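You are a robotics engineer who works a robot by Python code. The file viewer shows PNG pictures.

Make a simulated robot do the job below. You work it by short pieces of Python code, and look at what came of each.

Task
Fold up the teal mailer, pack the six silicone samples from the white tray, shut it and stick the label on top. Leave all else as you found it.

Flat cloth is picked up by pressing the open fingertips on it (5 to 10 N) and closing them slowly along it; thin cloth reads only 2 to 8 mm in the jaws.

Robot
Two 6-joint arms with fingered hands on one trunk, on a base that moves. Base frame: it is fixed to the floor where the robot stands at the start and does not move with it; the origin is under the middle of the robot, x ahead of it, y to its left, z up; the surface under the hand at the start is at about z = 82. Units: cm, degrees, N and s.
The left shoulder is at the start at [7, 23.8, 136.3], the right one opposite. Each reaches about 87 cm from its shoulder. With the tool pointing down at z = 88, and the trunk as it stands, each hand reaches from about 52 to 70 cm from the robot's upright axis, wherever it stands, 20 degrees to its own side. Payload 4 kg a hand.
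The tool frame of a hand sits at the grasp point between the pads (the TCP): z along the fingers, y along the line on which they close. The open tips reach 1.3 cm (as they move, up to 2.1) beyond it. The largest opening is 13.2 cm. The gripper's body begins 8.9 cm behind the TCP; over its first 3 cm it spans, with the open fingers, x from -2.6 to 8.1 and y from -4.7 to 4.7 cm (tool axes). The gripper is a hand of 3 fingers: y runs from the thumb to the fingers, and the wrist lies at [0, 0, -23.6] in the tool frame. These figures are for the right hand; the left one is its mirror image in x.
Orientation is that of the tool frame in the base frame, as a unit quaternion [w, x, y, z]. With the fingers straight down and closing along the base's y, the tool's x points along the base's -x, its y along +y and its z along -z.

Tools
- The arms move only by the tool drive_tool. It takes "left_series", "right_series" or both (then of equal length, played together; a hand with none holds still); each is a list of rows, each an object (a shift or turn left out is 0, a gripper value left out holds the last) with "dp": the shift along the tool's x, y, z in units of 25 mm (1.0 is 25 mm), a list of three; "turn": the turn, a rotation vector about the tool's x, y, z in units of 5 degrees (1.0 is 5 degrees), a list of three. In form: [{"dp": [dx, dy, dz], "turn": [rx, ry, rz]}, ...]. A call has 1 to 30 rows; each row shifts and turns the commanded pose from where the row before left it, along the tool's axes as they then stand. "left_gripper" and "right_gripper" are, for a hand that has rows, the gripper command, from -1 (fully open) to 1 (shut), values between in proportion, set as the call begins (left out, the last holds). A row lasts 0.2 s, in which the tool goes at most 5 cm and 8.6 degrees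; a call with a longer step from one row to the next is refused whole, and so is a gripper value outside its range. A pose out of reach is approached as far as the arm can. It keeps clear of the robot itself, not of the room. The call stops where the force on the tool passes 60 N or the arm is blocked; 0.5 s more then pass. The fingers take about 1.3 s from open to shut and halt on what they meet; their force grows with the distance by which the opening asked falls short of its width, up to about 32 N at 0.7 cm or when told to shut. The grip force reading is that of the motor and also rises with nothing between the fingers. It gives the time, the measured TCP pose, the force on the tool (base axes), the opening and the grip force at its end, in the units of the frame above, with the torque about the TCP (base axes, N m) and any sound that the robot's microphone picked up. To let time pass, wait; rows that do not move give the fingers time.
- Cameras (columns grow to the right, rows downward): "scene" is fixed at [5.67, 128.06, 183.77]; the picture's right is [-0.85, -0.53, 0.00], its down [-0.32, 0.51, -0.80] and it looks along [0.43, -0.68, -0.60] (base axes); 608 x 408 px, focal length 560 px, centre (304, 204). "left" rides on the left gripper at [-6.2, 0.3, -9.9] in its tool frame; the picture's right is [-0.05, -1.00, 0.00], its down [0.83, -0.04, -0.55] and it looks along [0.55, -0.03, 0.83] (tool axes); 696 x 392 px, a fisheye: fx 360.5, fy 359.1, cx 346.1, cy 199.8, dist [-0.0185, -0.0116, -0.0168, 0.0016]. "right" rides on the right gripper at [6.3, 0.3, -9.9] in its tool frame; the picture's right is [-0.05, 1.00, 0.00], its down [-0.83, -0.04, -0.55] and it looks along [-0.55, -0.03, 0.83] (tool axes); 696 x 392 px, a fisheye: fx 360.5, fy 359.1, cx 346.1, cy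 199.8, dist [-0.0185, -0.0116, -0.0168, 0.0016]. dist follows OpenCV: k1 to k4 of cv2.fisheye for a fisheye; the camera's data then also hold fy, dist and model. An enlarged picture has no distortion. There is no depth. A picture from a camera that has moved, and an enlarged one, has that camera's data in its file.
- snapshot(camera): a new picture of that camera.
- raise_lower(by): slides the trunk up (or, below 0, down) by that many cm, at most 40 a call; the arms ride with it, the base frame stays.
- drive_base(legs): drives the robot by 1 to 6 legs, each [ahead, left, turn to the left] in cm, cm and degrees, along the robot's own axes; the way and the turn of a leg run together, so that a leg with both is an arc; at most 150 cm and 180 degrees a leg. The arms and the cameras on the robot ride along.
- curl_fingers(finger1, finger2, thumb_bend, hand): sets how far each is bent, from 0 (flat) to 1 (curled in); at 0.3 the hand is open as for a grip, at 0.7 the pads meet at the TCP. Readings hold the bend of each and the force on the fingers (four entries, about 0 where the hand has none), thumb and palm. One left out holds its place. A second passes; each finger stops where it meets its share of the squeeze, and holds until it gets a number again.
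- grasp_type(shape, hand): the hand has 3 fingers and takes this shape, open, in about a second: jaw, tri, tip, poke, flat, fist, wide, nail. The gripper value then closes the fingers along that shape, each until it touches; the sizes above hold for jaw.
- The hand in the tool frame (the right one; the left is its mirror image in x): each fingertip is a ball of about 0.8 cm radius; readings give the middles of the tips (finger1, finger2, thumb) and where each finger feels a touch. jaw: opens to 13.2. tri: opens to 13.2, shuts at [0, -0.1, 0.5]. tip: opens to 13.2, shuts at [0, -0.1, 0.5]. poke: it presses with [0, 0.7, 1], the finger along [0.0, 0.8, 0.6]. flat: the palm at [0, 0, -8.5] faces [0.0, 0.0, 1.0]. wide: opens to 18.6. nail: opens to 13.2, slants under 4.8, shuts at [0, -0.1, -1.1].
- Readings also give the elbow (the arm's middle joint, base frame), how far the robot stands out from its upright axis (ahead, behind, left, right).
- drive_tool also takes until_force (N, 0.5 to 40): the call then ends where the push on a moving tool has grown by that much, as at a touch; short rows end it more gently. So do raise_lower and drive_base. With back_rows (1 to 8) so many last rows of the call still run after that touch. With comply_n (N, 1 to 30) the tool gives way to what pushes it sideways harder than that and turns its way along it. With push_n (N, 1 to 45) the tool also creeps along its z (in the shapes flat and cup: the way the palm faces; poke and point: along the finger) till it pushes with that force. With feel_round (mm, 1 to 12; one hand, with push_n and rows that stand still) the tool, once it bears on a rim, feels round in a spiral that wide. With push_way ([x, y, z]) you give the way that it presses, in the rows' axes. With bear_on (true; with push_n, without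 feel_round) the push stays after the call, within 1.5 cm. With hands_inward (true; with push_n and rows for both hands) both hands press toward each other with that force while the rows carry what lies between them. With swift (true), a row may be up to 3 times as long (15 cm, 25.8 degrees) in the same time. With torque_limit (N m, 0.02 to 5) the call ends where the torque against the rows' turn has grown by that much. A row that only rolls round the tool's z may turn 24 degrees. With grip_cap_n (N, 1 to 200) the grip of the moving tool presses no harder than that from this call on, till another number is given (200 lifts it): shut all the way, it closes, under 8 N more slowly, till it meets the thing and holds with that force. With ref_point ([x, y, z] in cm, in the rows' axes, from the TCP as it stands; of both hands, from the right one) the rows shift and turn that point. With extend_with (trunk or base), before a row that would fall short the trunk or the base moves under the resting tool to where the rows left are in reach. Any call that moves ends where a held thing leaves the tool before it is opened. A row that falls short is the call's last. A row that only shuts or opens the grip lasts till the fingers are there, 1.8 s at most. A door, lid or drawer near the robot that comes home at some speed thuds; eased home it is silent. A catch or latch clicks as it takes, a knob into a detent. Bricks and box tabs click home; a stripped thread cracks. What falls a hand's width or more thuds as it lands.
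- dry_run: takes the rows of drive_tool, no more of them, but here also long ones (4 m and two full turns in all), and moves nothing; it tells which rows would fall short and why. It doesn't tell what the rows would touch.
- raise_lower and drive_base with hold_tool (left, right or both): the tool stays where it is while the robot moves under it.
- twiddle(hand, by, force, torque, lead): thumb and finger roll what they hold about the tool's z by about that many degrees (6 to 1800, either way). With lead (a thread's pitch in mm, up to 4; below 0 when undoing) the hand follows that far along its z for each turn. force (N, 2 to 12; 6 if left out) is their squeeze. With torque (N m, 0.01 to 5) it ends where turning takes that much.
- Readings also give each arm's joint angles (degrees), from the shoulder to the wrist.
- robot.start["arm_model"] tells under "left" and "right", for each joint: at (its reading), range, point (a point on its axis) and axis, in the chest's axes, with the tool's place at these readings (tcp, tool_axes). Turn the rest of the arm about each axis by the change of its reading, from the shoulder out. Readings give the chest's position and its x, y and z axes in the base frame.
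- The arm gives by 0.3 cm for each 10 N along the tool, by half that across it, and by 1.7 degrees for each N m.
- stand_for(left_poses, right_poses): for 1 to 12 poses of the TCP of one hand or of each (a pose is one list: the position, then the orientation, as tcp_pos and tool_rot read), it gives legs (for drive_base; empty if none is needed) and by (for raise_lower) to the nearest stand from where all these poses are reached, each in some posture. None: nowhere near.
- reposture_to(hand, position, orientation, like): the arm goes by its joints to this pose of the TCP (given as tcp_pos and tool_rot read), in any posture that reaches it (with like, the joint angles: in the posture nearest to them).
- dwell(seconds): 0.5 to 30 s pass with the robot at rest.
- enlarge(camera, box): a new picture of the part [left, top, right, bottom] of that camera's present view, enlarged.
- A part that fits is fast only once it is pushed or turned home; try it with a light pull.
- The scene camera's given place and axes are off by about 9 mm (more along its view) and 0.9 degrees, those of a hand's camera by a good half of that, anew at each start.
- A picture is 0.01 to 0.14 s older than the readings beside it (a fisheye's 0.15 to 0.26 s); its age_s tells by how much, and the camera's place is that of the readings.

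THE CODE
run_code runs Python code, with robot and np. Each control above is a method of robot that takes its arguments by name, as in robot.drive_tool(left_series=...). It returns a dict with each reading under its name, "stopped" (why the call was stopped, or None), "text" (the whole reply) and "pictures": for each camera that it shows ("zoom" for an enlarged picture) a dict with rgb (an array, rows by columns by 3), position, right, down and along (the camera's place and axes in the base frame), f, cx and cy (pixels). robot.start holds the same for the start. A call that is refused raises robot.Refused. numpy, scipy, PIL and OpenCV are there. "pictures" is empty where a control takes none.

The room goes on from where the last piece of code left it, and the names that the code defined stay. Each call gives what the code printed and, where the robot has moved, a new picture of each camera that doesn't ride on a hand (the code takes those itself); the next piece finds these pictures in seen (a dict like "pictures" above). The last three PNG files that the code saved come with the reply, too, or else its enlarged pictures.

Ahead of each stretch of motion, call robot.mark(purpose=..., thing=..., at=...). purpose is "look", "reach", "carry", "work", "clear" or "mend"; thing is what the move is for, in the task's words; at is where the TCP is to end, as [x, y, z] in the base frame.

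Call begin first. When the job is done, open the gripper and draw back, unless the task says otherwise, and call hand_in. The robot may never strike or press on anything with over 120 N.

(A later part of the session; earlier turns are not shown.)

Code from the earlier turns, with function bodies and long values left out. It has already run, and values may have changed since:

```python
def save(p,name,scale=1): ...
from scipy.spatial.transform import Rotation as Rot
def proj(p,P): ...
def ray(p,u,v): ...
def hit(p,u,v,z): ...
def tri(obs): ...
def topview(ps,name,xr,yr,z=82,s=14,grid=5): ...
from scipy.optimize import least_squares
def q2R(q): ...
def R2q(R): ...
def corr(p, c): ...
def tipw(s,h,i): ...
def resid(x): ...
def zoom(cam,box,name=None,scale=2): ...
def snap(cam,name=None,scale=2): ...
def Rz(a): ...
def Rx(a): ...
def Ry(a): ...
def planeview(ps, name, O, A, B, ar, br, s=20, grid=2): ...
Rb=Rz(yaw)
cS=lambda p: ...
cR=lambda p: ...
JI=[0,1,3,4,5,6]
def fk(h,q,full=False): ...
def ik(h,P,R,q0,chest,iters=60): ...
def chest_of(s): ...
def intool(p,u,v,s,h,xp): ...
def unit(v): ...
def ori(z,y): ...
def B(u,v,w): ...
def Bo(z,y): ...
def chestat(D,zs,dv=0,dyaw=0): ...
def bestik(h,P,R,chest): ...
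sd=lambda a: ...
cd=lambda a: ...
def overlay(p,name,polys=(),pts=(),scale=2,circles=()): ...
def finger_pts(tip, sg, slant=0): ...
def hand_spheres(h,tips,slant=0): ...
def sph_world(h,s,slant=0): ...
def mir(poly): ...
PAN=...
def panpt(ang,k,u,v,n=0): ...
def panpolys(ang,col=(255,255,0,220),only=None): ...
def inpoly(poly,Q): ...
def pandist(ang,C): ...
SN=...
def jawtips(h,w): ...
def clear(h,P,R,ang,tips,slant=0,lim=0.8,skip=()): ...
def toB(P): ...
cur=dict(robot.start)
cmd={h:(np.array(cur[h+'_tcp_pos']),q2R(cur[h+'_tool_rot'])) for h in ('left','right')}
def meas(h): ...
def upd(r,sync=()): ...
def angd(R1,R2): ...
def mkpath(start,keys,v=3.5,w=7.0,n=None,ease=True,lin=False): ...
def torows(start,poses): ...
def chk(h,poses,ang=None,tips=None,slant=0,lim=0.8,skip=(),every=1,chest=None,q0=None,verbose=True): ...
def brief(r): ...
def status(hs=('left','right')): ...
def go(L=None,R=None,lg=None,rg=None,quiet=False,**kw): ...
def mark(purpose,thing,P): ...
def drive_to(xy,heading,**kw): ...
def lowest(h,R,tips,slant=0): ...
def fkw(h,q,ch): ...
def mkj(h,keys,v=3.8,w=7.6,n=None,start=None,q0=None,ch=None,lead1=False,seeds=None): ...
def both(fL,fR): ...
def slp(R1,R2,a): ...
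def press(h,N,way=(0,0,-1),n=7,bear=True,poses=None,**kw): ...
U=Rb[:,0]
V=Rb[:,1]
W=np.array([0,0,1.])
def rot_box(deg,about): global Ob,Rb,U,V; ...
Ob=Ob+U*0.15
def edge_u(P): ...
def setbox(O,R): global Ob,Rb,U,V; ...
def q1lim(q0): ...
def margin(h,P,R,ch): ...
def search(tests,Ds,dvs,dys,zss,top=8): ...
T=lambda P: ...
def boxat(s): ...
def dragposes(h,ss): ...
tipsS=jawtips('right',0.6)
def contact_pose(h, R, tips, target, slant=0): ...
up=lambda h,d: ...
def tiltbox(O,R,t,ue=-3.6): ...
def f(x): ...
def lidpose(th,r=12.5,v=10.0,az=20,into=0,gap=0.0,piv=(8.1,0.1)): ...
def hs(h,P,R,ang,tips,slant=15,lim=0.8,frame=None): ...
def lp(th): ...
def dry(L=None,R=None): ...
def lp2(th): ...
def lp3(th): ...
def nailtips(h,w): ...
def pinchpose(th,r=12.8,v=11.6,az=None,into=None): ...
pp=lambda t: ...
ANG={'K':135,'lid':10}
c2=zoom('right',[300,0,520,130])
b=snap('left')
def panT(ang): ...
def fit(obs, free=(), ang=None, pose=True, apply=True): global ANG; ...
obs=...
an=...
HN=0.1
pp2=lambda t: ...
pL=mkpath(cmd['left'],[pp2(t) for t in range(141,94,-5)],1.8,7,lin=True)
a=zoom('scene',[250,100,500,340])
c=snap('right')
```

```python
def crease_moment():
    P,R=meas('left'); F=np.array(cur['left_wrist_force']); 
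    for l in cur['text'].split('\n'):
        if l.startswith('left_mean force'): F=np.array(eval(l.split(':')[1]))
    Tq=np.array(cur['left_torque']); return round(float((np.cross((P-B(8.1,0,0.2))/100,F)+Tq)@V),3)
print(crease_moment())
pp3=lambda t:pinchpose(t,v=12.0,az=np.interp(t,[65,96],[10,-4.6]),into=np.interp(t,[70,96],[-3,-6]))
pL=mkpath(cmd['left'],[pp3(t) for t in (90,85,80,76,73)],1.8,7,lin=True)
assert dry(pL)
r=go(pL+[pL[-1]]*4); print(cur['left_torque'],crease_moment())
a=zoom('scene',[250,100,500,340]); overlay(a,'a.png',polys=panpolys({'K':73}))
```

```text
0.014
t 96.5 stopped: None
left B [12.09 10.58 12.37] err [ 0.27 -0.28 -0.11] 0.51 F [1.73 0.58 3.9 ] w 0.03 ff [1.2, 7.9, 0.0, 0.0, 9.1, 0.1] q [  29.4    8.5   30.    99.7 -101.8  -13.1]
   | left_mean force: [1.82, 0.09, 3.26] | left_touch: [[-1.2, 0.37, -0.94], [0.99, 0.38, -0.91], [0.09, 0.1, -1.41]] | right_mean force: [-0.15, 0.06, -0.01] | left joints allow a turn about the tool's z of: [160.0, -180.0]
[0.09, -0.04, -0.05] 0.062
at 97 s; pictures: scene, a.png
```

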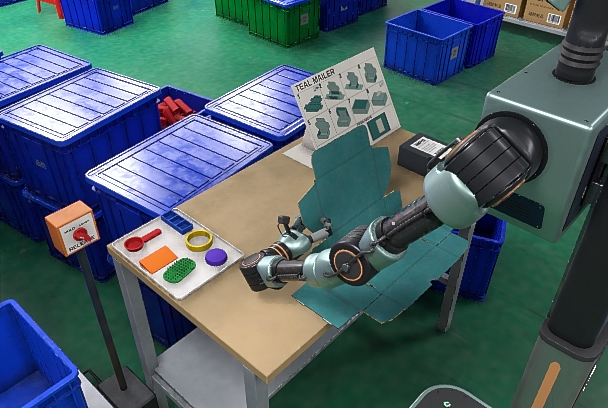

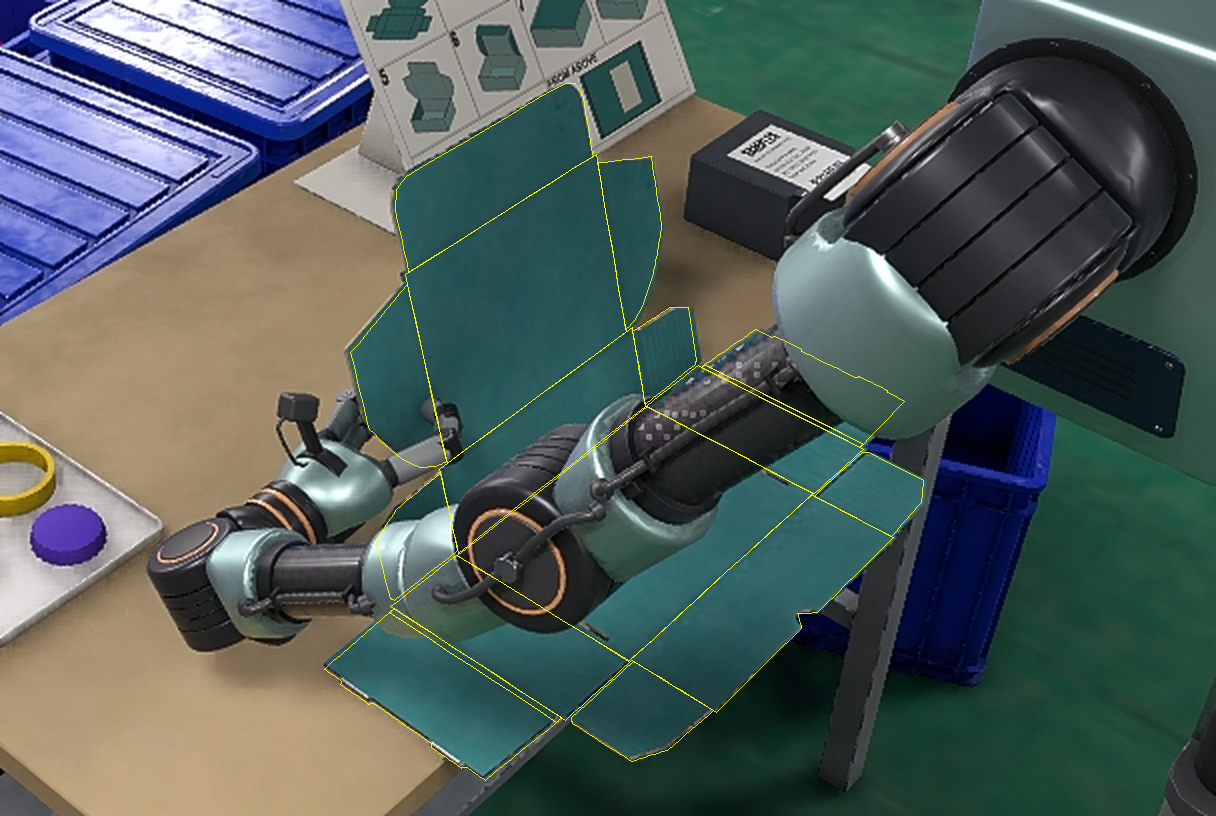

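```python
r=go([cmd['left']]*5,lg=-0.25,grip_cap_n=200)
a=zoom('scene',[250,100,500,340]); overlay(a,'a.png',polys=panpolys({'K':73}))
c=snap('right'); overlay(c,'c.png',polys=panpolys({'K':73}))
```

```text
t 99.8 stopped: None
left B [11.68 10.84 12.27] err [-0.14 -0.02 -0.21] 0.29 F [ 0.04  0.41 -0.9 ] w 8.2 ff [0.1, 0.0, 0.0, 0.1, 0.0, 0.0] q [  28.4    8.7   31.4  100.1 -101.8  -12.5]
   | left_mean force: [0.35, 0.09, 0.4] | right_mean force: [-0.03, 0.01, 0.09] | left joints allow a turn about the tool's z of: [160.0, -180.0]
at 100 s; pictures: scene, a.png, c.png
```

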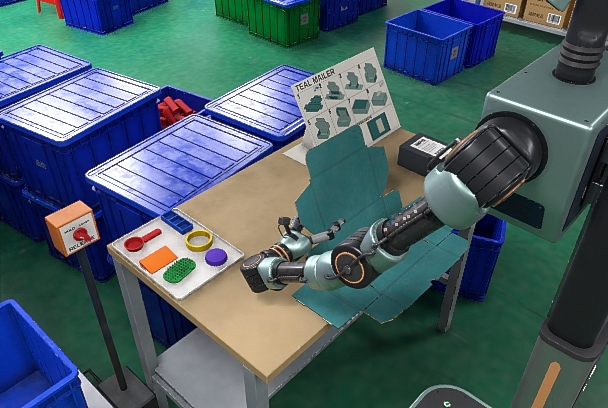

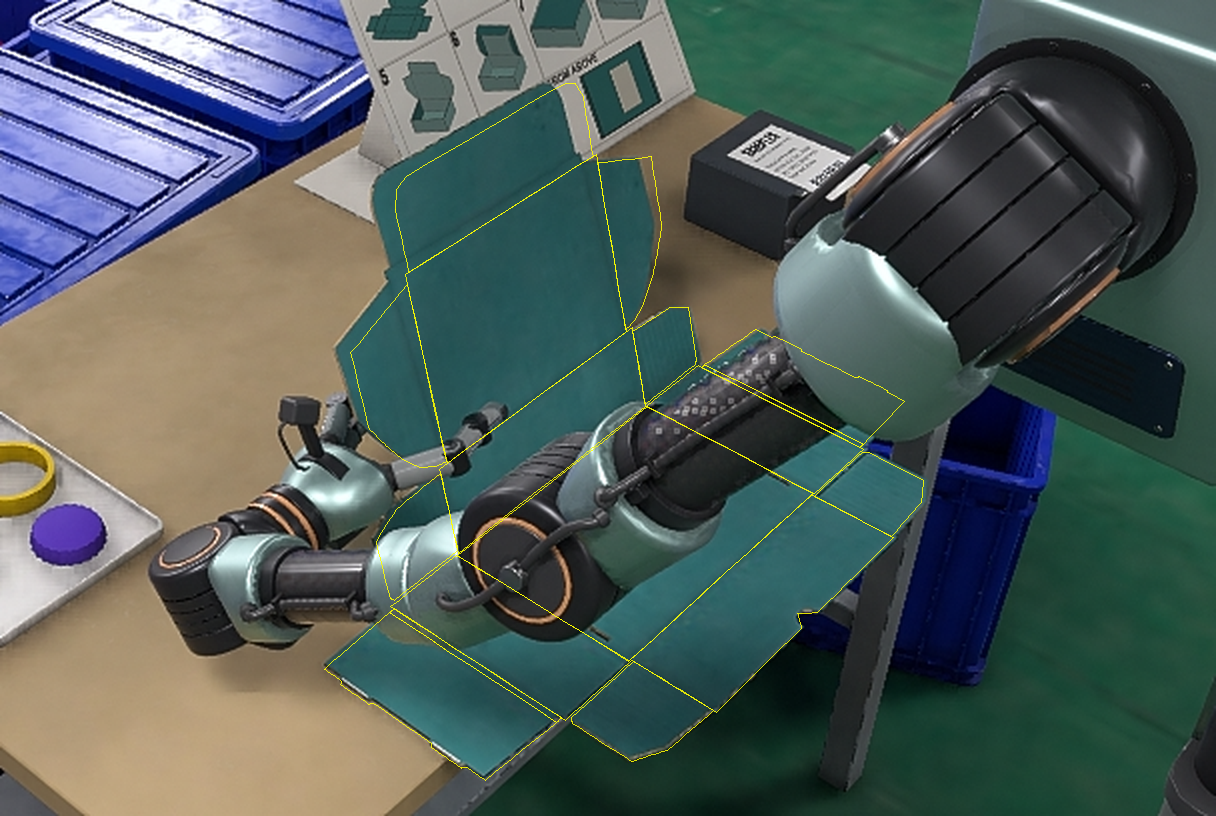

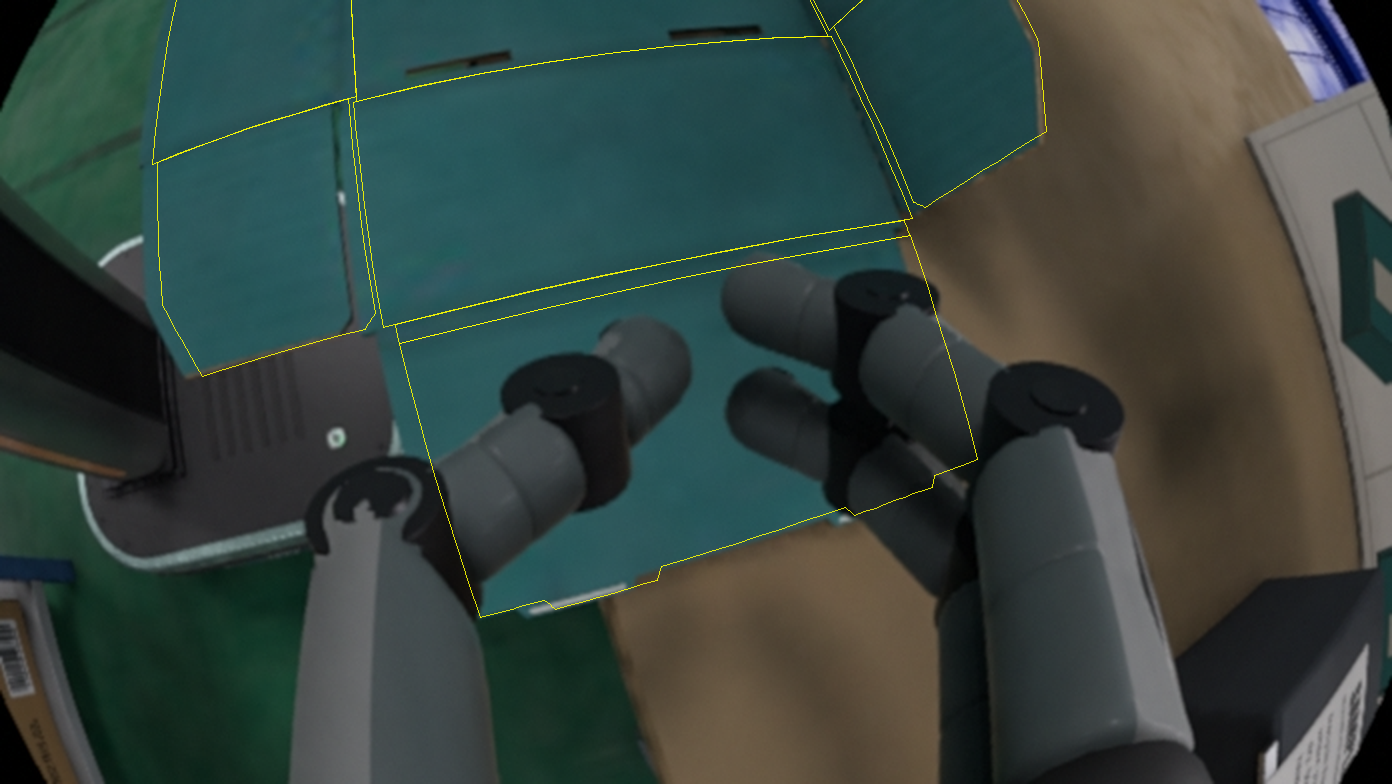

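```python
ANG={'K':68}
fit([(c,190,377,2,'eFR',-13.8,-19.95,.1),(c,500,50,2,'base',-2.6,-11.67,.1),(c,668,32,2,'base',2.6,-11.67,.1),(a,323,666,2,'iL',7.5,28,.1),(a,484,778,2,'iL',-7.5,28,.1),(a,633,761,2,'eFL',-13.8,19.95,.1),
 (a,385,272,2,'lid',31.5,11.4,.1),(a,336,350,2,'flL',28.5,18.1,.1),(a,639,158,2,'flR',28.5,-18.1,.1),(c,1040,140,2,'eKR',13.8,-19.95,0)],free=('K','lid'))
print(edge_u(Ob),np.degrees(np.arctan2(Rb[1,0],Rb[0,0])))
def mindist(h,P,R,angs,tips,slant=15,skip=('base','table'),only=None):
    S=hand_spheres(h,tips,slant); C=np.asarray(P)+S[:,:3]@R.T; best=(99,)
    for an in angs:
        for k,d in pandist(an,C).items():
            if k in skip or (only and k not in only): continue
            d=d-S[:,3]; i=d.argmin()
            if d[i]<best[0]: best=(round(float(d[i]),2),k,SN[i])
    return best
angs=[{**ANG,'F':t} for t in (90,105,120,130,142)]
rng=np.random.default_rng(0); out=[]; ch=chest_of(cur)
for it in range(900):
    z=unit([rng.uniform(-.1,.35),rng.uniform(.55,.8),-rng.uniform(.55,.8)]); ro=rng.uniform(-180,180)
    R=Rb@ori(z,[1,0,0])@Rz(ro); u=rng.uniform(0.5,3.5); v=rng.uniform(-7,-4)
    P,nm=contact_pose('right',R,tipsS,B(u,v,0.2),15)
    if 'tip' not in nm: continue
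    d=mindist('right',P,R,angs,tipsS,skip=('base','table','oR','sR','iR'))
    if d[0]>0.7:
        m,q=margin('right',P,R,ch)
        if m>4: out.append((d,round(m),z.round(2),round(ro),round(u,1),round(v,1),nm,q[JI].round(0)))
out.sort(key=lambda o:-o[0][0])
for o in out[:14]: print(o)
```

```text
dpose [-0.3  -0.1  -0.77] {'K': 72.5, 'lid': -8.8} res [0.18 0.33 0.09 0.19 0.08 0.11 0.04 0.12 0.06 0.09]
3.480682089570795 -9.880747399506822
((2.83, 'F', 'thm'), 7, array([ 0.13,  0.59, -0.8 ]), 63, 2.5, -6.5, 'f2tip', array([ -7.,  -6., 100.,  31., -86.,  65.]))
((2.65, 'eKR', 'box'), 16, array([ 0.02,  0.76, -0.65]), -65, 2.9, -4.3, 'thtip', array([ -1.,  -1.,  88.,  48., -86., -67.]))
((2.62, 'F', 'box'), 6, array([ 0.21,  0.63, -0.75]), 68, 2.3, -5.4, 'f2tip', array([-10.,  -6., 102.,  34., -80.,  69.]))
((2.51, 'lid', 'cam'), 13, array([ 0.13,  0.69, -0.71]), 66, 2.6, -5.3, 'f2tip', array([ -6.,  -3.,  97.,  42., -83.,  66.]))
((2.44, 'flR', 'box'), 12, array([-0.1 ,  0.61, -0.79]), -60, 2.2, -6.8, 'thtip', array([  2.,  -3.,  90.,  35., -97., -58.]))
((2.39, 'F', 'cam'), 11, array([-0.06,  0.63, -0.77]), -91, 2.4, -6.1, 'thtip', array([  0.,  -3.,  92.,  36., -95., -89.]))
((2.37, 'F', 'thm'), 19, array([ 0.1 ,  0.69, -0.71]), 67, 1.7, -6.9, 'f2tip', array([ -7.,   0.,  97.,  44., -84.,  68.]))
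((2.26, 'eKR', 'box'), 26, array([ 0.03,  0.82, -0.57]), -61, 2.8, -6.0, 'thtip', array([ -1.,   4.,  84.,  60., -84., -66.]))
((2.24, 'F', 'thm'), 17, array([-0.01,  0.73, -0.68]), 56, 1.9, -5.7, 'f2tip', array([ -2.,  -0.,  92.,  47., -89.,  57.]))
((2.24, 'K', 'f1PIP'), 18, array([ 0.11,  0.71, -0.69]), 51, 2.9, -6.4, 'f2tip', array([ -6.,   0.,  96.,  46., -83.,  52.]))
((2.23, 'eFR', 'thp'), 23, array([-0.06,  0.78, -0.62]), -66, 1.4, -5.9, 'thtip', array([ -0.,   3.,  86.,  54., -90., -69.]))
((2.22, 'K', 'f1tip'), 9, array([ 0.25,  0.59, -0.77]), 72, 3.3, -6.9, 'f2tip', array([-10.,  -5., 103.,  33., -78.,  73.]))
((2.14, 'F', 'thm'), 6, array([ 0.14,  0.61, -0.78]), 63, 1.8, -5.9, 'f2tip', array([ -9.,  -6., 102.,  32., -85.,  65.]))
((2.14, 'eKR', 'box'), 21, array([-0.02,  0.8 , -0.6 ]), -63, 2.4, -4.8, 'thtip', array([  0.,   2.,  84.,  55., -87., -67.]))
at 100 s; pictures: none, as the robot has not moved
```

```python
RhR=Rb@ori([.1,.7,-.7],[1,0,0])@Rz(65); Ph,nm=contact_pose('right',RhR,tipsS,B(2.2,-5.5,0.2),15); print(nm,toB(Ph),mindist('right',Ph,RhR,angs,tipsS,skip=('base','table','oR','sR','iR')))
tN=nailtips('left',3.4)
def frontpose(th,R,r=6.0,v=9.8,gap=0):
    e=np.array([-cd(th),0,sd(th)]); n=np.array([-sd(th),0,-cd(th)])
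    return B(*(np.array([-8.1,v,0.2])+e*r+n*(1.13+gap)))-R@np.array(tN[2]),R
for zd,yd in (([.42,-.55,-.72],[.78,-.2,.6]),([.5,-.55,-.67],[.8,-.1,.6]),([.45,-.58,-.68],[.8,-.15,.6])):
    Rk=Bo(zd,yd); print(zd)
    for th in (0,15,30,60,90,115,130,140):
        p=frontpose(th,Rk); m,q=margin('left',*p,ch); print('  ',th,round(m),q[JI].round(0),fk('left',q,True)[2][3].round(0),hs('left',*p,{**ANG,'F':th},tN,62,0.6))
```

```text
f2tip [ 2.77 -4.83  2.46] (2.54, 'lid', 'cam')
[0.42, -0.55, -0.72]
   0 1 [-43.  -9. 116.  39. -55. -48.] [-13.  19. -25.] {'F': ('thtip', 0.13), 'table': ('thDIP', -2.4)}
   15 -1 [-44.  -9. 120.  37. -57. -47.] [-13.  18. -25.] {'F': ('thtip', 0.13), 'table': ('thDIP', -0.81)}
   30 -3 [-45. -10. 123.  36. -60. -46.] [-13.  18. -25.] {'F': ('thtip', 0.13)}
   60 -5 [-42. -12. 127.  33. -65. -42.] [-12.  17. -25.] {'F': ('thtip', 0.13)}
   90 -6 [-37. -12. 127.  31. -69. -39.] [-10.  17. -27.] {'F': ('thtip', 0.13)}
   115 -4 [-32. -11. 124.  30. -71. -36.] [ -7.  18. -28.] {'F': ('thtip', 0.13)}
   130 -3 [-29. -10. 121.  30. -70. -35.] [ -6.  18. -29.] {'F': ('thtip', 0.13)}
   140 -2 [-27. -10. 119.  30. -70. -35.] [ -5.  18. -29.] {'F': ('thtip', 0.13)}
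[0.5, -0.55, -0.67]
   0 3 [-45.  -8. 115.  46. -48. -49.] [-14.  19. -25.] {'F': ('thtip', 0.13), 'table': ('thDIP', -2.54)}
   15 2 [-46.  -8. 118.  44. -50. -47.] [-14.  19. -24.] {'F': ('thtip', 0.13), 'table': ('thDIP', -0.95)}
   30 0 [-47.  -9. 121.  42. -52. -45.] [-14.  19. -24.] {'F': ('thtip', 0.13)}
   60 -2 [-45. -10. 126.  39. -57. -41.] [-14.  18. -24.] {'F': ('thtip', 0.13)}
   90 -3 [-40. -11. 126.  36. -61. -36.] [-11.  18. -26.] {'F': ('thtip', 0.13)}
   115 -2 [-35. -10. 124.  34. -63. -34.] [ -9.  18. -28.] {'F': ('thtip', 0.13)}
   130 -1 [-32.  -9. 121.  34. -63. -33.] [ -8.  18. -28.] {'F': ('thtip', 0.13)}
   140 0 [-30.  -9. 119.  34. -62. -33.] [ -7.  19. -29.] {'F': ('thtip', 0.13)}
[0.45, -0.58, -0.68]
   0 6 [-43.  -6. 115.  45. -52. -48.] [-13.  20. -25.] {'F': ('thtip', 0.13), 'table': ('thDIP', -2.5)}
   15 5 [-45.  -7. 118.  44. -54. -47.] [-14.  20. -25.] {'F': ('thtip', 0.13), 'table': ('thDIP', -0.91)}
   30 3 [-45.  -7. 121.  42. -56. -45.] [-14.  20. -25.] {'F': ('thtip', 0.13)}
   60 1 [-43.  -8. 125.  39. -61. -41.] [-13.  19. -25.] {'F': ('thtip', 0.13)}
   90 1 [-38.  -9. 126.  37. -65. -36.] [-11.  19. -27.] {'F': ('thtip', 0.13)}
   115 2 [-33.  -8. 123.  36. -67. -34.] [ -8.  19. -28.] {'F': ('thtip', 0.13)}
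   130 3 [-30.  -7. 121.  36. -67. -33.] [ -7.  19. -29.] {'F': ('thtip', 0.13)}
   140 4 [-28.  -7. 118.  36. -66. -33.] [ -6.  20. -29.] {'F': ('thtip', 0.13)}
at 100 s; pictures: none, as the robot has not moved
```

```python
def tabledist(C):
    e=edge_u(C); z=C[:,2]-82.1
    return np.where(e>=0,z,np.hypot(-e,np.maximum(z,0)))
def clear(h,P,R,ang,tips,slant=0,lim=0.8,skip=()):
    S=hand_spheres(h,tips,slant); C=np.asarray(P)+S[:,:3]@R.T; out={}
    dd=pandist(ang,C); dd['table']=tabledist(C)
    for k,d in dd.items():
        if k in skip: continue
        d=d-S[:,3]; i=d.argmin()
        if d[i]<lim: out[k]=(SN[i],round(float(d[i]),2))
    return out
Rk=Bo([.43,-.64,-.64],[.8,-.12,.62])
fp=lambda th,**k:frontpose(th,Rk,v=10.4,**k)
for th in (0,30,60,90,115,140):
    p=fp(th); m,q=margin('left',*p,ch); print('  ',th,round(m),q[JI].round(0),hs('left',*p,{**ANG,'F':th},tN,62,0.9))
cmd['left']=meas('left'); P,R=cmd['left']
out1=(P-R[:,2]*11.5,R)
hook=fp(0,gap=0.35); pre=(hook[0]-U*3.6,Rk)
kL=[out1,(B(0,23,11),slp(R,Rk,0.45)),(B(-13,17,6),slp(R,Rk,0.9)),(pre[0]+W*1.0+V*0.7,Rk),pre]
pL=mkpath(cmd['left'],kL,3.8,7.5)
kR=[(B(1.5,-13,7),slp(cmd['right'][1],RhR,0.75)),(Ph+W*0.7,RhR)]
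pR=mkpath(cmd['right'],kR,3.5,6.5)
chk('left',pL[:4],ANG,cur['left_fingertips'],15,lim=1); chk('left',pL[4:],ANG,tN,62,lim=1.5); chk('right',pR,ANG,tipsS,15,lim=1.2,every=2)
print(dry(pL+[hook]+[fp(t) for t in (30,60,90,115,140)],pR))
```

```text
0 16 [-42.  -1. 112.  54. -53. -49.] {'F': ('thtip', 0.13), 'eFL': ('thd', 0.85)}
   30 16 [-43.  -1. 119.  51. -56. -44.] {'F': ('thtip', 0.13)}
   60 16 [-42.  -1. 123.  48. -60. -39.] {'F': ('thtip', 0.13)}
   90 15 [-37.  -1. 124.  45. -64. -34.] {'F': ('thtip', 0.13)}
   115 15 [-32.  -1. 121.  45. -65. -32.] {'F': ('thtip', 0.13)}
   140 16 [-27.  -1. 116.  45. -65. -32.] {'F': ('thtip', 0.13)}
l 0 [12.2 13.4 12. ] q [  39.   11.   11.   97. -106.  -23.] IKFAIL 0.1 jump 21 {}
l 1 [12.3 17.5 11.4] q [  33.   14.   21.  100. -108.  -17.] IKFAIL 1.6  {}
l 2 [12.1 21.1 11. ] q [  33.   17.   21.  102. -111.  -17.] IKFAIL 2.8  {}
l 3 [11.8 22.8 10.9] q [  33.   19.   21.  101. -111.  -18.] IKFAIL 2.8  {}
left min margin 3.8
l 0 [10.4 23.4 10.9] q [  38.   20.   11.   93. -110.  -30.] IKFAIL 0.2 jump 21 {}
l 1 [ 7.9 23.6 10.9] q [  19.   23.   46.  102. -103.  -19.]  jump 36 {}
l 2 [ 4.7 23.5 11. ] q [  7.  27.  65. 105. -96. -17.]   {}
l 3 [ 1.6 23.2 11. ] q [ -3.  31.  80. 106. -88. -18.]   {}
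l 4 [-1.2 22.8 10.9] q [-12.  35.  91. 106. -79. -20.]   {}
l 5 [-4.1 21.9 10.4] q [-22.  38. 101. 104. -69. -23.]   {}
l 6 [-7.2 20.6  9.4] q [-31.  40. 110. 100. -59. -26.]   {}
l 7 [-10.   19.2   8.1] q [-39.  39. 116.  92. -52. -29.]   {}
l 8 [-12.3  17.6   6.6] q [-45.  33. 120.  80. -47. -32.]   {}
l 9 [-13.9  15.6   4.9] q [-48.  23. 121.  71. -48. -36.]   {}
l 10 [-14.9  12.4   2.6] q [-48.  10. 119.  62. -50. -44.]   {}
l 11 [-15.2  10.1   0.7] q [-48.   1. 116.  57. -50. -51.]   {'F': ('thtip', 1.32), 'eFL': ('f2tip', 1.49)}
l 12 [-15.2   9.4  -0.4] q [-47.  -1. 113.  57. -50. -54.]   {'F': ('f2tip', 0.31), 'eFL': ('f2tip', 1.02)}
left min margin 5.3
r 0 [ -1.2 -24.5   7.2] q [-29.  46. 110.  84. -50.   5.]   {}
r 2 [ -0.7 -22.9   7.2] q [-24.  41. 111.  78. -58.  20.]   {}
r 4 [  0.1 -20.    7.2] q [-19.  33. 111.  70. -67.  36.]   {}
r 6 [  0.9 -16.1   7.1] q [-14.  23. 110.  62. -77.  49.]   {}
r 8 [  1.7 -11.7   6.7] q [-10.  12. 108.  54. -84.  60.]   {}
r 10 [ 2.6 -6.1  3.8] q [ -7.   0. 100.  45. -85.  65.]   {}
r 11 [ 2.8 -4.8  3.2] q [ -6.  -2.  97.  43. -85.  66.]   {'base': ('f2tip', 0.7), 'table': ('f2tip', 0.9)}
right min margin 21.2
left hand would fall short: row 2, 3, 16, 17, 18, 19, 20, 21, 22, 23 (row 2: the arm is stretched; short by 3.2 cm and 0.0 degrees; another posture of the arm reaches the last pose; with extend_with the robot looks for a place from which the rows are in reach)
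False
at 100 s; pictures: scene
```

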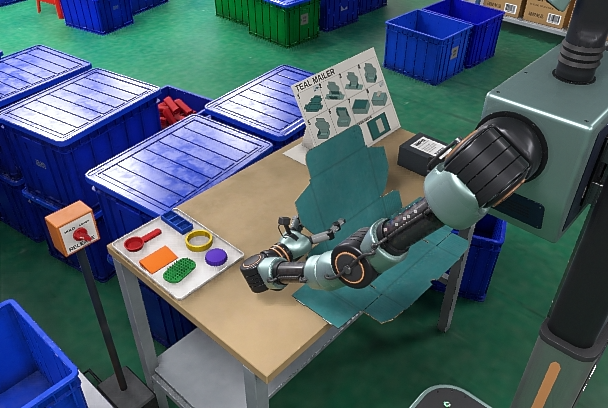

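```python
Rk=Bo([.43,-.64,-.64],[.76,-.17,.68])
hook=fp(0,gap=0.4); pre=(hook[0]-U*3.6,Rk)
P,R=cmd['left']; R1=Rb@Rx(14)@Rb.T@R
out1=(B(11,22.5,12.5),R1)
kL=[out1,(B(0,23.5,11),slp(R1,Rk,0.45)),(B(-13,17.5,6),slp(R1,Rk,0.9)),(pre[0]+W*1.0+V*0.7-U*0.3,Rk),pre]
pL=mkpath(cmd['left'],kL,3.8,7.5)
chk('left',pL[:5],ANG,cur['left_fingertips'],15,lim=1); chk('left',pL[5:],ANG,tN,62,lim=1.5,every=3)
print(hs('left',*hook,ANG,tN,62,1),mindist('left',*hook,[ANG],tN,62))
ok=dry(pL+[hook]+[fp(t) for t in (30,60,90,115,140)],pR); print(ok)
```

```text
l 0 [11.9 13.3 12.4] q [  30.   11.   30.   99. -103.  -13.]   {}
l 1 [11.7 17.2 12.5] q [  29.   15.   34.   99. -104.  -10.]   {}
l 2 [11.3 20.8 12.5] q [  27.   19.   38.   98. -105.   -8.]   {}
l 3 [10.9 22.7 12.5] q [  25.   21.   44.   97. -104.   -6.]   {}
l 4 [ 9.7 23.5 12.4] q [  19.   24.   55.   98. -101.   -7.]   {}
left min margin 10.2
l 0 [ 7.3 23.9 12.1] q [ 11.  27.  67.  99. -96.  -8.]  jump 36 {}
l 3 [-1.4 23.2 10.7] q [-16.  38.  99. 100. -74. -17.]   {}
l 6 [-10.6  19.3   7.6] q [-42.  39. 119.  85. -48. -29.]   {}
l 9 [-15.5  12.1   2.4] q [-49.   8. 119.  61. -50. -50.]   {}
l 11 [-15.3   9.2  -0.4] q [-47.  -1. 113.  57. -50. -59.]   {'F': ('f2tip', 0.5), 'eFL': ('f2tip', 1.39)}
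left min margin 16.5
{'F': ('f2tip', 0.5)} (0.5, 'F', 'f2tip')
True
at 100 s; pictures: scene
```

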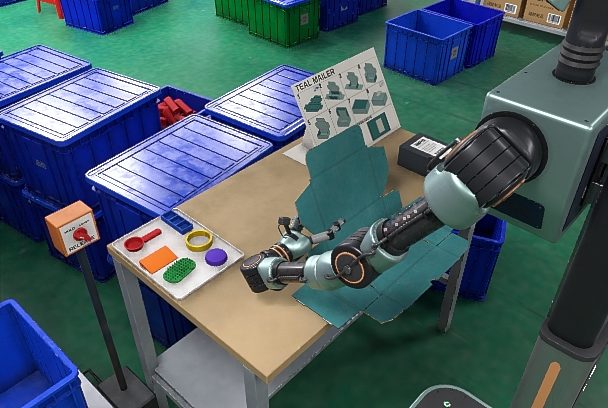

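```python
mark('reach','front wall of the teal mailer (right hand holds the base)',hook[0])
r=go(pL[:5],pR[:5],quiet=True)
r=go(pL[5:],pR[5:],lg=0.485); print(cur['left_fingertips'])
cmd['left']=meas('left')
r=press('right',27,n=8); print(toB(meas('left')[0]),toB(pre[0]))
a=zoom('scene',[300,180,480,340]); overlay(a,'a.png',polys=panpolys(ANG))
b=snap('left'); overlay(b,'b.png',polys=panpolys(ANG))
```

```text
t 104.1 stopped: None
left B [-15.11   9.31  -0.22] err [0.18 0.09 0.17] 0.45 F [ 0.31 -0.05 -0.4 ] w 3.33 ff [0.0, 0.0, 0.0, 0.0, 0.1, 0.1] q [-47.8  -1.5 113.8  56.1 -50.4 -59.1]
right B [ 2.6  -4.68  3.07] err [-0.17  0.15 -0.09] 0.43 F [ 0.23 -0.16  0.9 ] w 0.56 ff [0.0, 0.0, 0.0, 0.0, 0.0, 0.0] q [ -6.4  -1.5  97.7  43.6 -85.   66.4]
   | left joints allow a turn about the tool's z of: [110.0, -230.0] | right joints allow a turn about the tool's z of: [100.0, -230.0]
[[-1.17, 2.44, -1.11], [1.17, 2.51, -1.09], [-0.03, -2.54, -1.18]]
t 106.2 stopped: None
right B [ 2.96 -5.2   1.86] err [ 0.2  -0.37 -1.3 ] 0.92 F [ 1.83 -4.66 29.2 ] w 0.48 ff [0.0, 29.6, 0.0, 0.0, 0.0, 0.0] q [ -5.8  -1.4  95.1  43.  -83.   64.6]
   | left_mean force: [0.02, -0.04, -0.09] | right_mean force: [1.09, -4.94, 17.63] | right_still pressing with: 27 | right_touch: [-, [-1.47, 2.41, -0.48], -] | right joints allow a turn about the tool's z of: [110.0, -230.0]
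[-15.33   9.16  -0.09] [-15.3    9.22  -0.39]
at 106 s; pictures: scene, a.png, b.png
```

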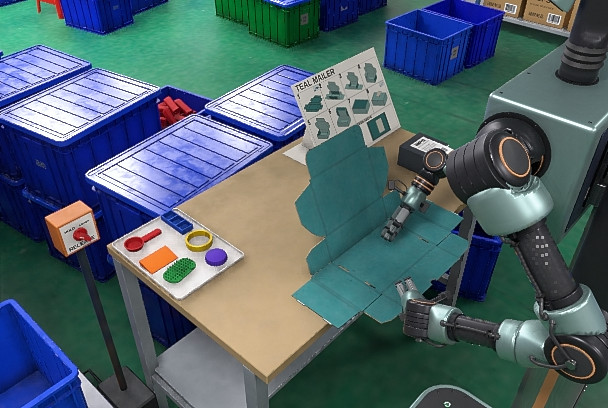

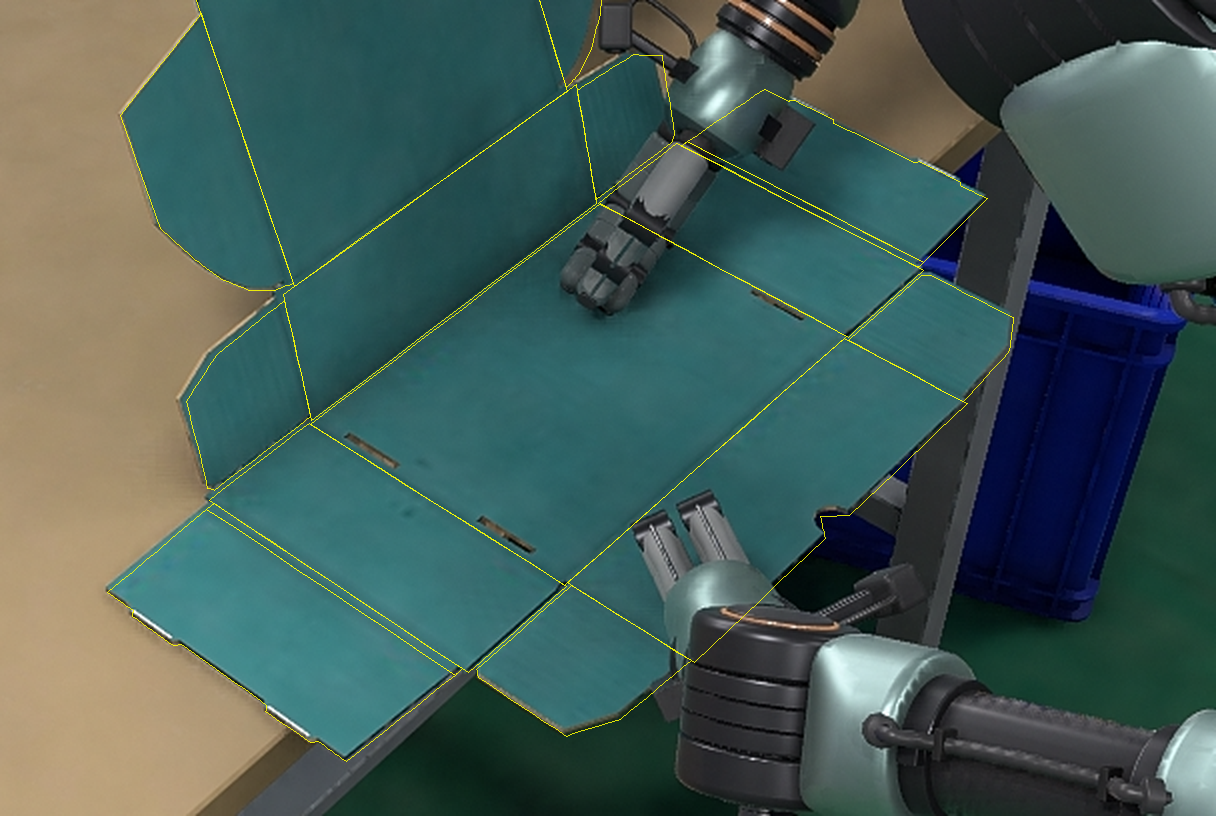

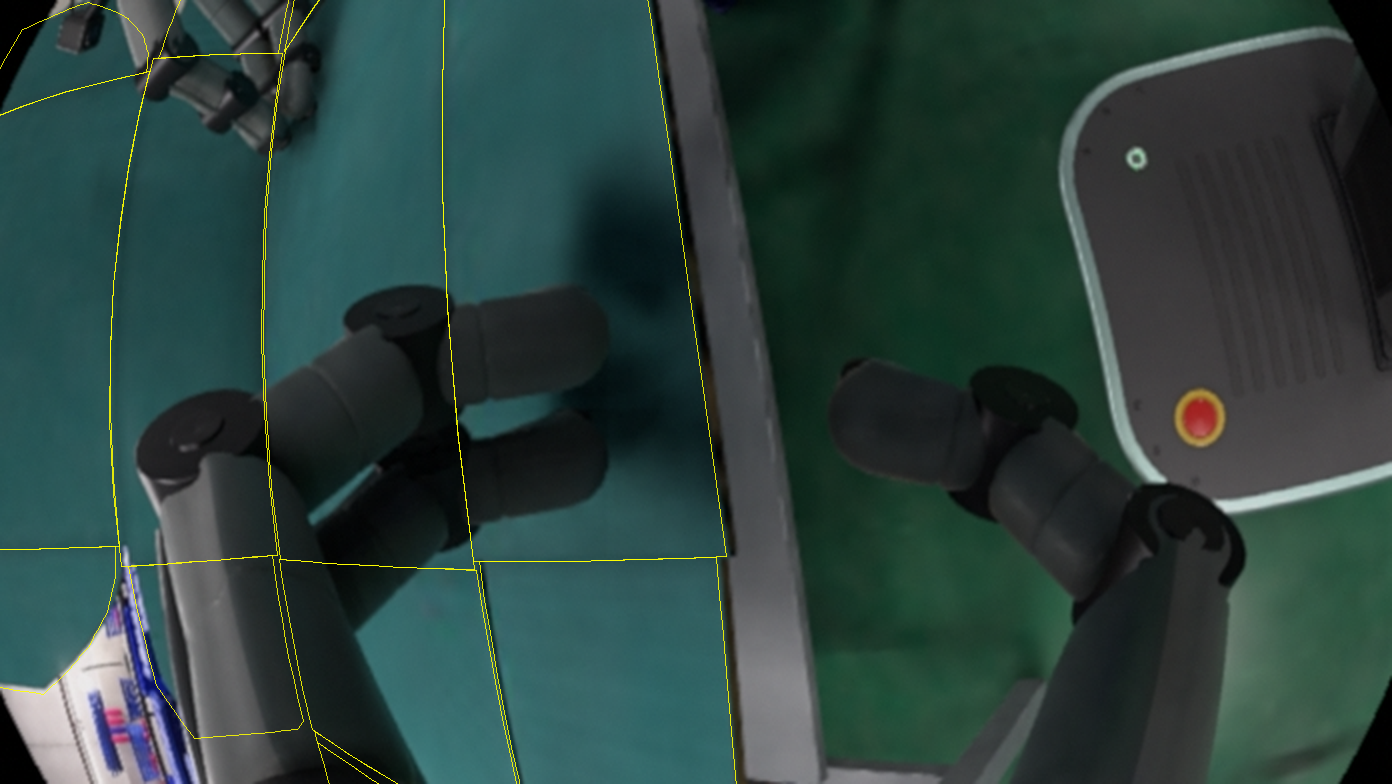

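```python
status()
p=zoom('scene',[250,100,500,340]); overlay(p,'a.png',panpolys(ANG),scale=2)
pl=snap('left'); overlay(pl,'b.png',panpolys(ANG),scale=2)
pr=snap('right'); overlay(pr,'c.png',panpolys(ANG),scale=2)
print(Rb.T@Rk, tN, toB(pre[0]), toB(hook[0]), toB(cmd['left'][0]))
print(HN)
```

```text
t 106.2 stopped: None
left B [-15.33   9.16  -0.09] err [-0.22 -0.16  0.13] 0.07 F [0.48 0.18 0.3 ] w 3.33 ff [0.0, 0.0, 0.0, 0.1, 0.0, 0.1] q [-47.7  -1.4 113.8  56.1 -50.4 -58.9]
right B [ 2.96 -5.2   1.86] err [0. 0. 0.] 0.0 F [ 1.83 -4.66 29.2 ] w 0.48 ff [0.0, 29.6, 0.0, 0.0, 0.0, 0.0] q [ -5.8  -1.4  95.1  43.  -83.   64.6]
   | left_mean force: [0.02, -0.04, -0.09] | right_mean force: [1.09, -4.94, 17.63] | right_still pressing with: 27 | right_touch: [-, [-1.47, 2.41, -0.48], -] | right joints allow a turn about the tool's z of: [110.0, -230.0]
[[ 0.53  0.73  0.43]
 [ 0.75 -0.16 -0.64]
 [-0.4   0.66 -0.64]] [[-1.2, 2.5, -1.12], [1.2, 2.5, -1.12], [0, -2.58, -1.18]] [-15.3    9.22  -0.39] [-11.7    9.22  -0.39] [-15.11   9.31  -0.22]
0.1
at 106 s; pictures: a.png, b.png, c.png
```

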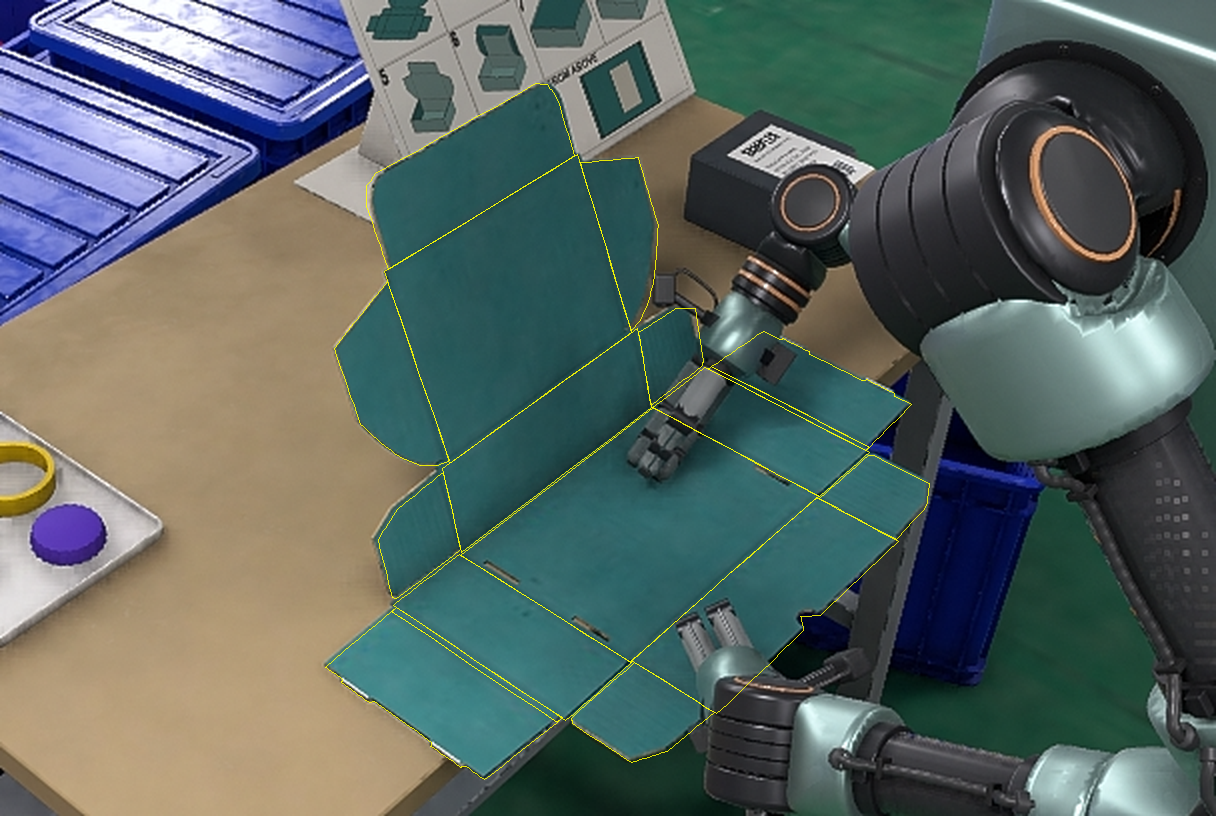

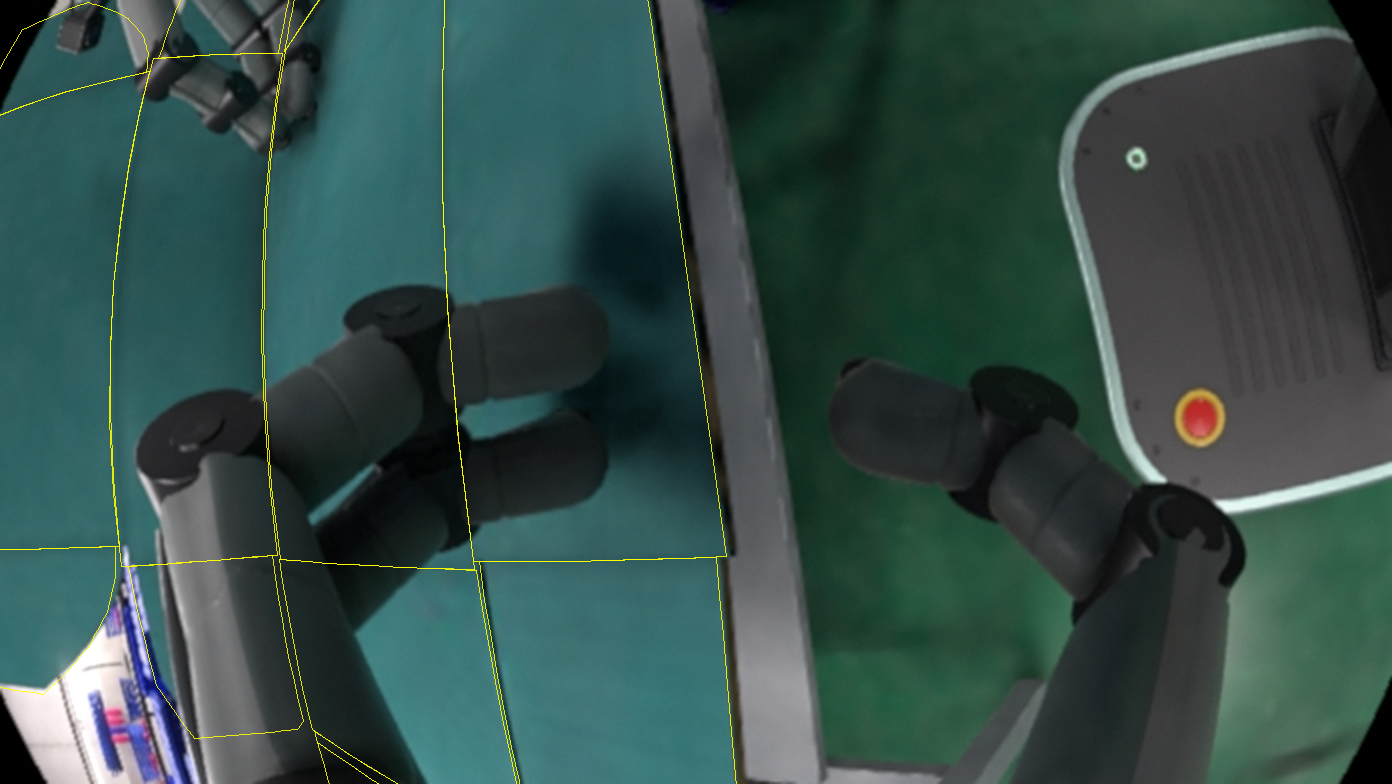

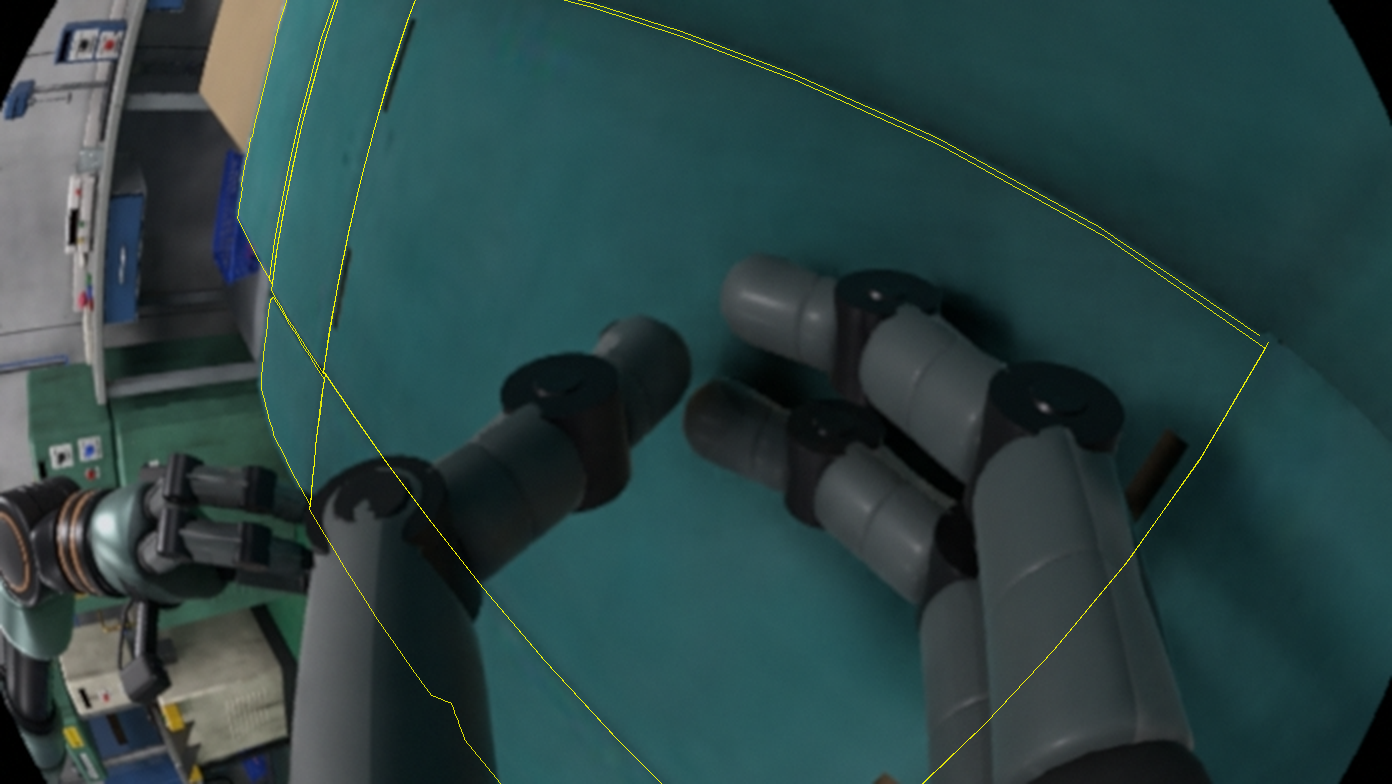

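```python
cmd['left']=meas('left')
p0=mkpath(cmd['left'],[pre,hook],v=2.0,lin=True)
ths=[4,10,18,28,40,54,68,82,96,108,118,126,133,138,140]
p1=[fp(t) for t in ths]
chk('left',p0+p1,[dict(ANG,F=0)]*len(p0)+[dict(ANG,F=t) for t in ths],tN,62,lim=0.9)
for t in (120,130,140,145): print(t,hs('right',*meas('right'),dict(ANG,F=t),tipsS,15,1.5))
print(dry(L=p0+p1))
def selfdist(PL,RL,tl,sl,PR,RR,tr,sr):
    A=hand_spheres('left',tl,sl);Bq=hand_spheres('right',tr,sr)
    CA=PL+A[:,:3]@RL.T; CB=PR+Bq[:,:3]@RR.T
    D=np.linalg.norm(CA[:,None]-CB[None],axis=-1)-A[:,3][:,None]-Bq[:,3][None]
    i,j=np.unravel_index(D.argmin(),D.shape); return round(float(D[i,j]),2),SN[i],SN[j]
print(selfdist(*p1[-1],tN,62,*meas('right'),tipsS,15))
```

```text
l 0 [-15.    9.2  -0.4] q [-46.  -1. 113.  56. -51. -58.]   {'F': ('f2tip', 0.5)}
l 1 [-13.6   9.2  -0.4] q [-44.  -1. 112.  55. -52. -56.]   {'F': ('f2tip', 0.5)}
l 2 [-12.2   9.2  -0.4] q [-42.  -1. 112.  54. -53. -54.]   {'F': ('f2tip', 0.5)}
l 3 [-11.7   9.2  -0.4] q [-41.  -1. 111.  53. -53. -54.]   {'F': ('f2tip', 0.5)}
l 4 [-11.8   9.2   0.4] q [-42.  -2. 113.  53. -54. -53.]   {'F': ('thtip', 0.13)}
l 5 [-11.8   9.2   1.1] q [-42.  -2. 115.  52. -54. -52.]   {'F': ('thtip', 0.13)}
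l 6 [-11.8   9.2   1.9] q [-43.  -2. 116.  51. -55. -51.]   {'F': ('thtip', 0.13)}
l 7 [-11.5   9.2   3. ] q [-43.  -2. 119.  50. -56. -49.]   {'F': ('thtip', 0.13)}
l 8 [-11.    9.2   4.1] q [-43.  -2. 121.  49. -58. -47.]   {'F': ('thtip', 0.13)}
l 9 [-10.1   9.2   5.3] q [-42.  -2. 123.  48. -60. -44.]   {'F': ('thtip', 0.13)}
l 10 [-9.   9.2  6.3] q [-40.  -2. 124.  46. -62. -42.]   {'F': ('thtip', 0.13)}
l 11 [-7.7  9.2  6.9] q [-38.  -2. 124.  45. -63. -40.]   {'F': ('thtip', 0.13)}
l 12 [-6.2  9.2  7.2] q [-35.  -2. 123.  44. -65. -38.]   {'F': ('thtip', 0.13)}
l 13 [-4.9  9.2  7.2] q [-33.  -2. 122.  44. -66. -37.]   {'F': ('thtip', 0.13)}
l 14 [-3.9  9.2  7. ] q [-31.  -2. 120.  44. -66. -37.]   {'F': ('thtip', 0.13)}
l 15 [-3.1  9.2  6.7] q [-29.  -2. 119.  44. -66. -37.]   {'F': ('thtip', 0.13)}
l 16 [-2.4  9.2  6.3] q [-28.  -2. 117.  44. -66. -37.]   {'F': ('thtip', 0.13)}
l 17 [-2.   9.2  6. ] q [-27.  -2. 116.  44. -65. -37.]   {'F': ('thtip', 0.13)}
l 18 [-1.8  9.2  5.9] q [-27.  -2. 116.  44. -65. -37.]   {'F': ('thtip', 0.13), 'eFL': ('thd', 0.87)}
left min margin 19.6
120 {'base': ('f2tip', -0.6), 'oR': ('f2PIP', 1.35), 'table': ('f2tip', -0.4)}
130 {'base': ('f2tip', -0.6), 'oR': ('f2PIP', 1.35), 'table': ('f2tip', -0.4)}
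140 {'base': ('f2tip', -0.6), 'oR': ('f2PIP', 1.35), 'table': ('f2tip', -0.4)}
145 {'base': ('f2tip', -0.6), 'oR': ('f2PIP', 1.35), 'table': ('f2tip', -0.4)}
True
(12.55, 'f1tip', 'thPIP')
at 106 s; pictures: scene
```

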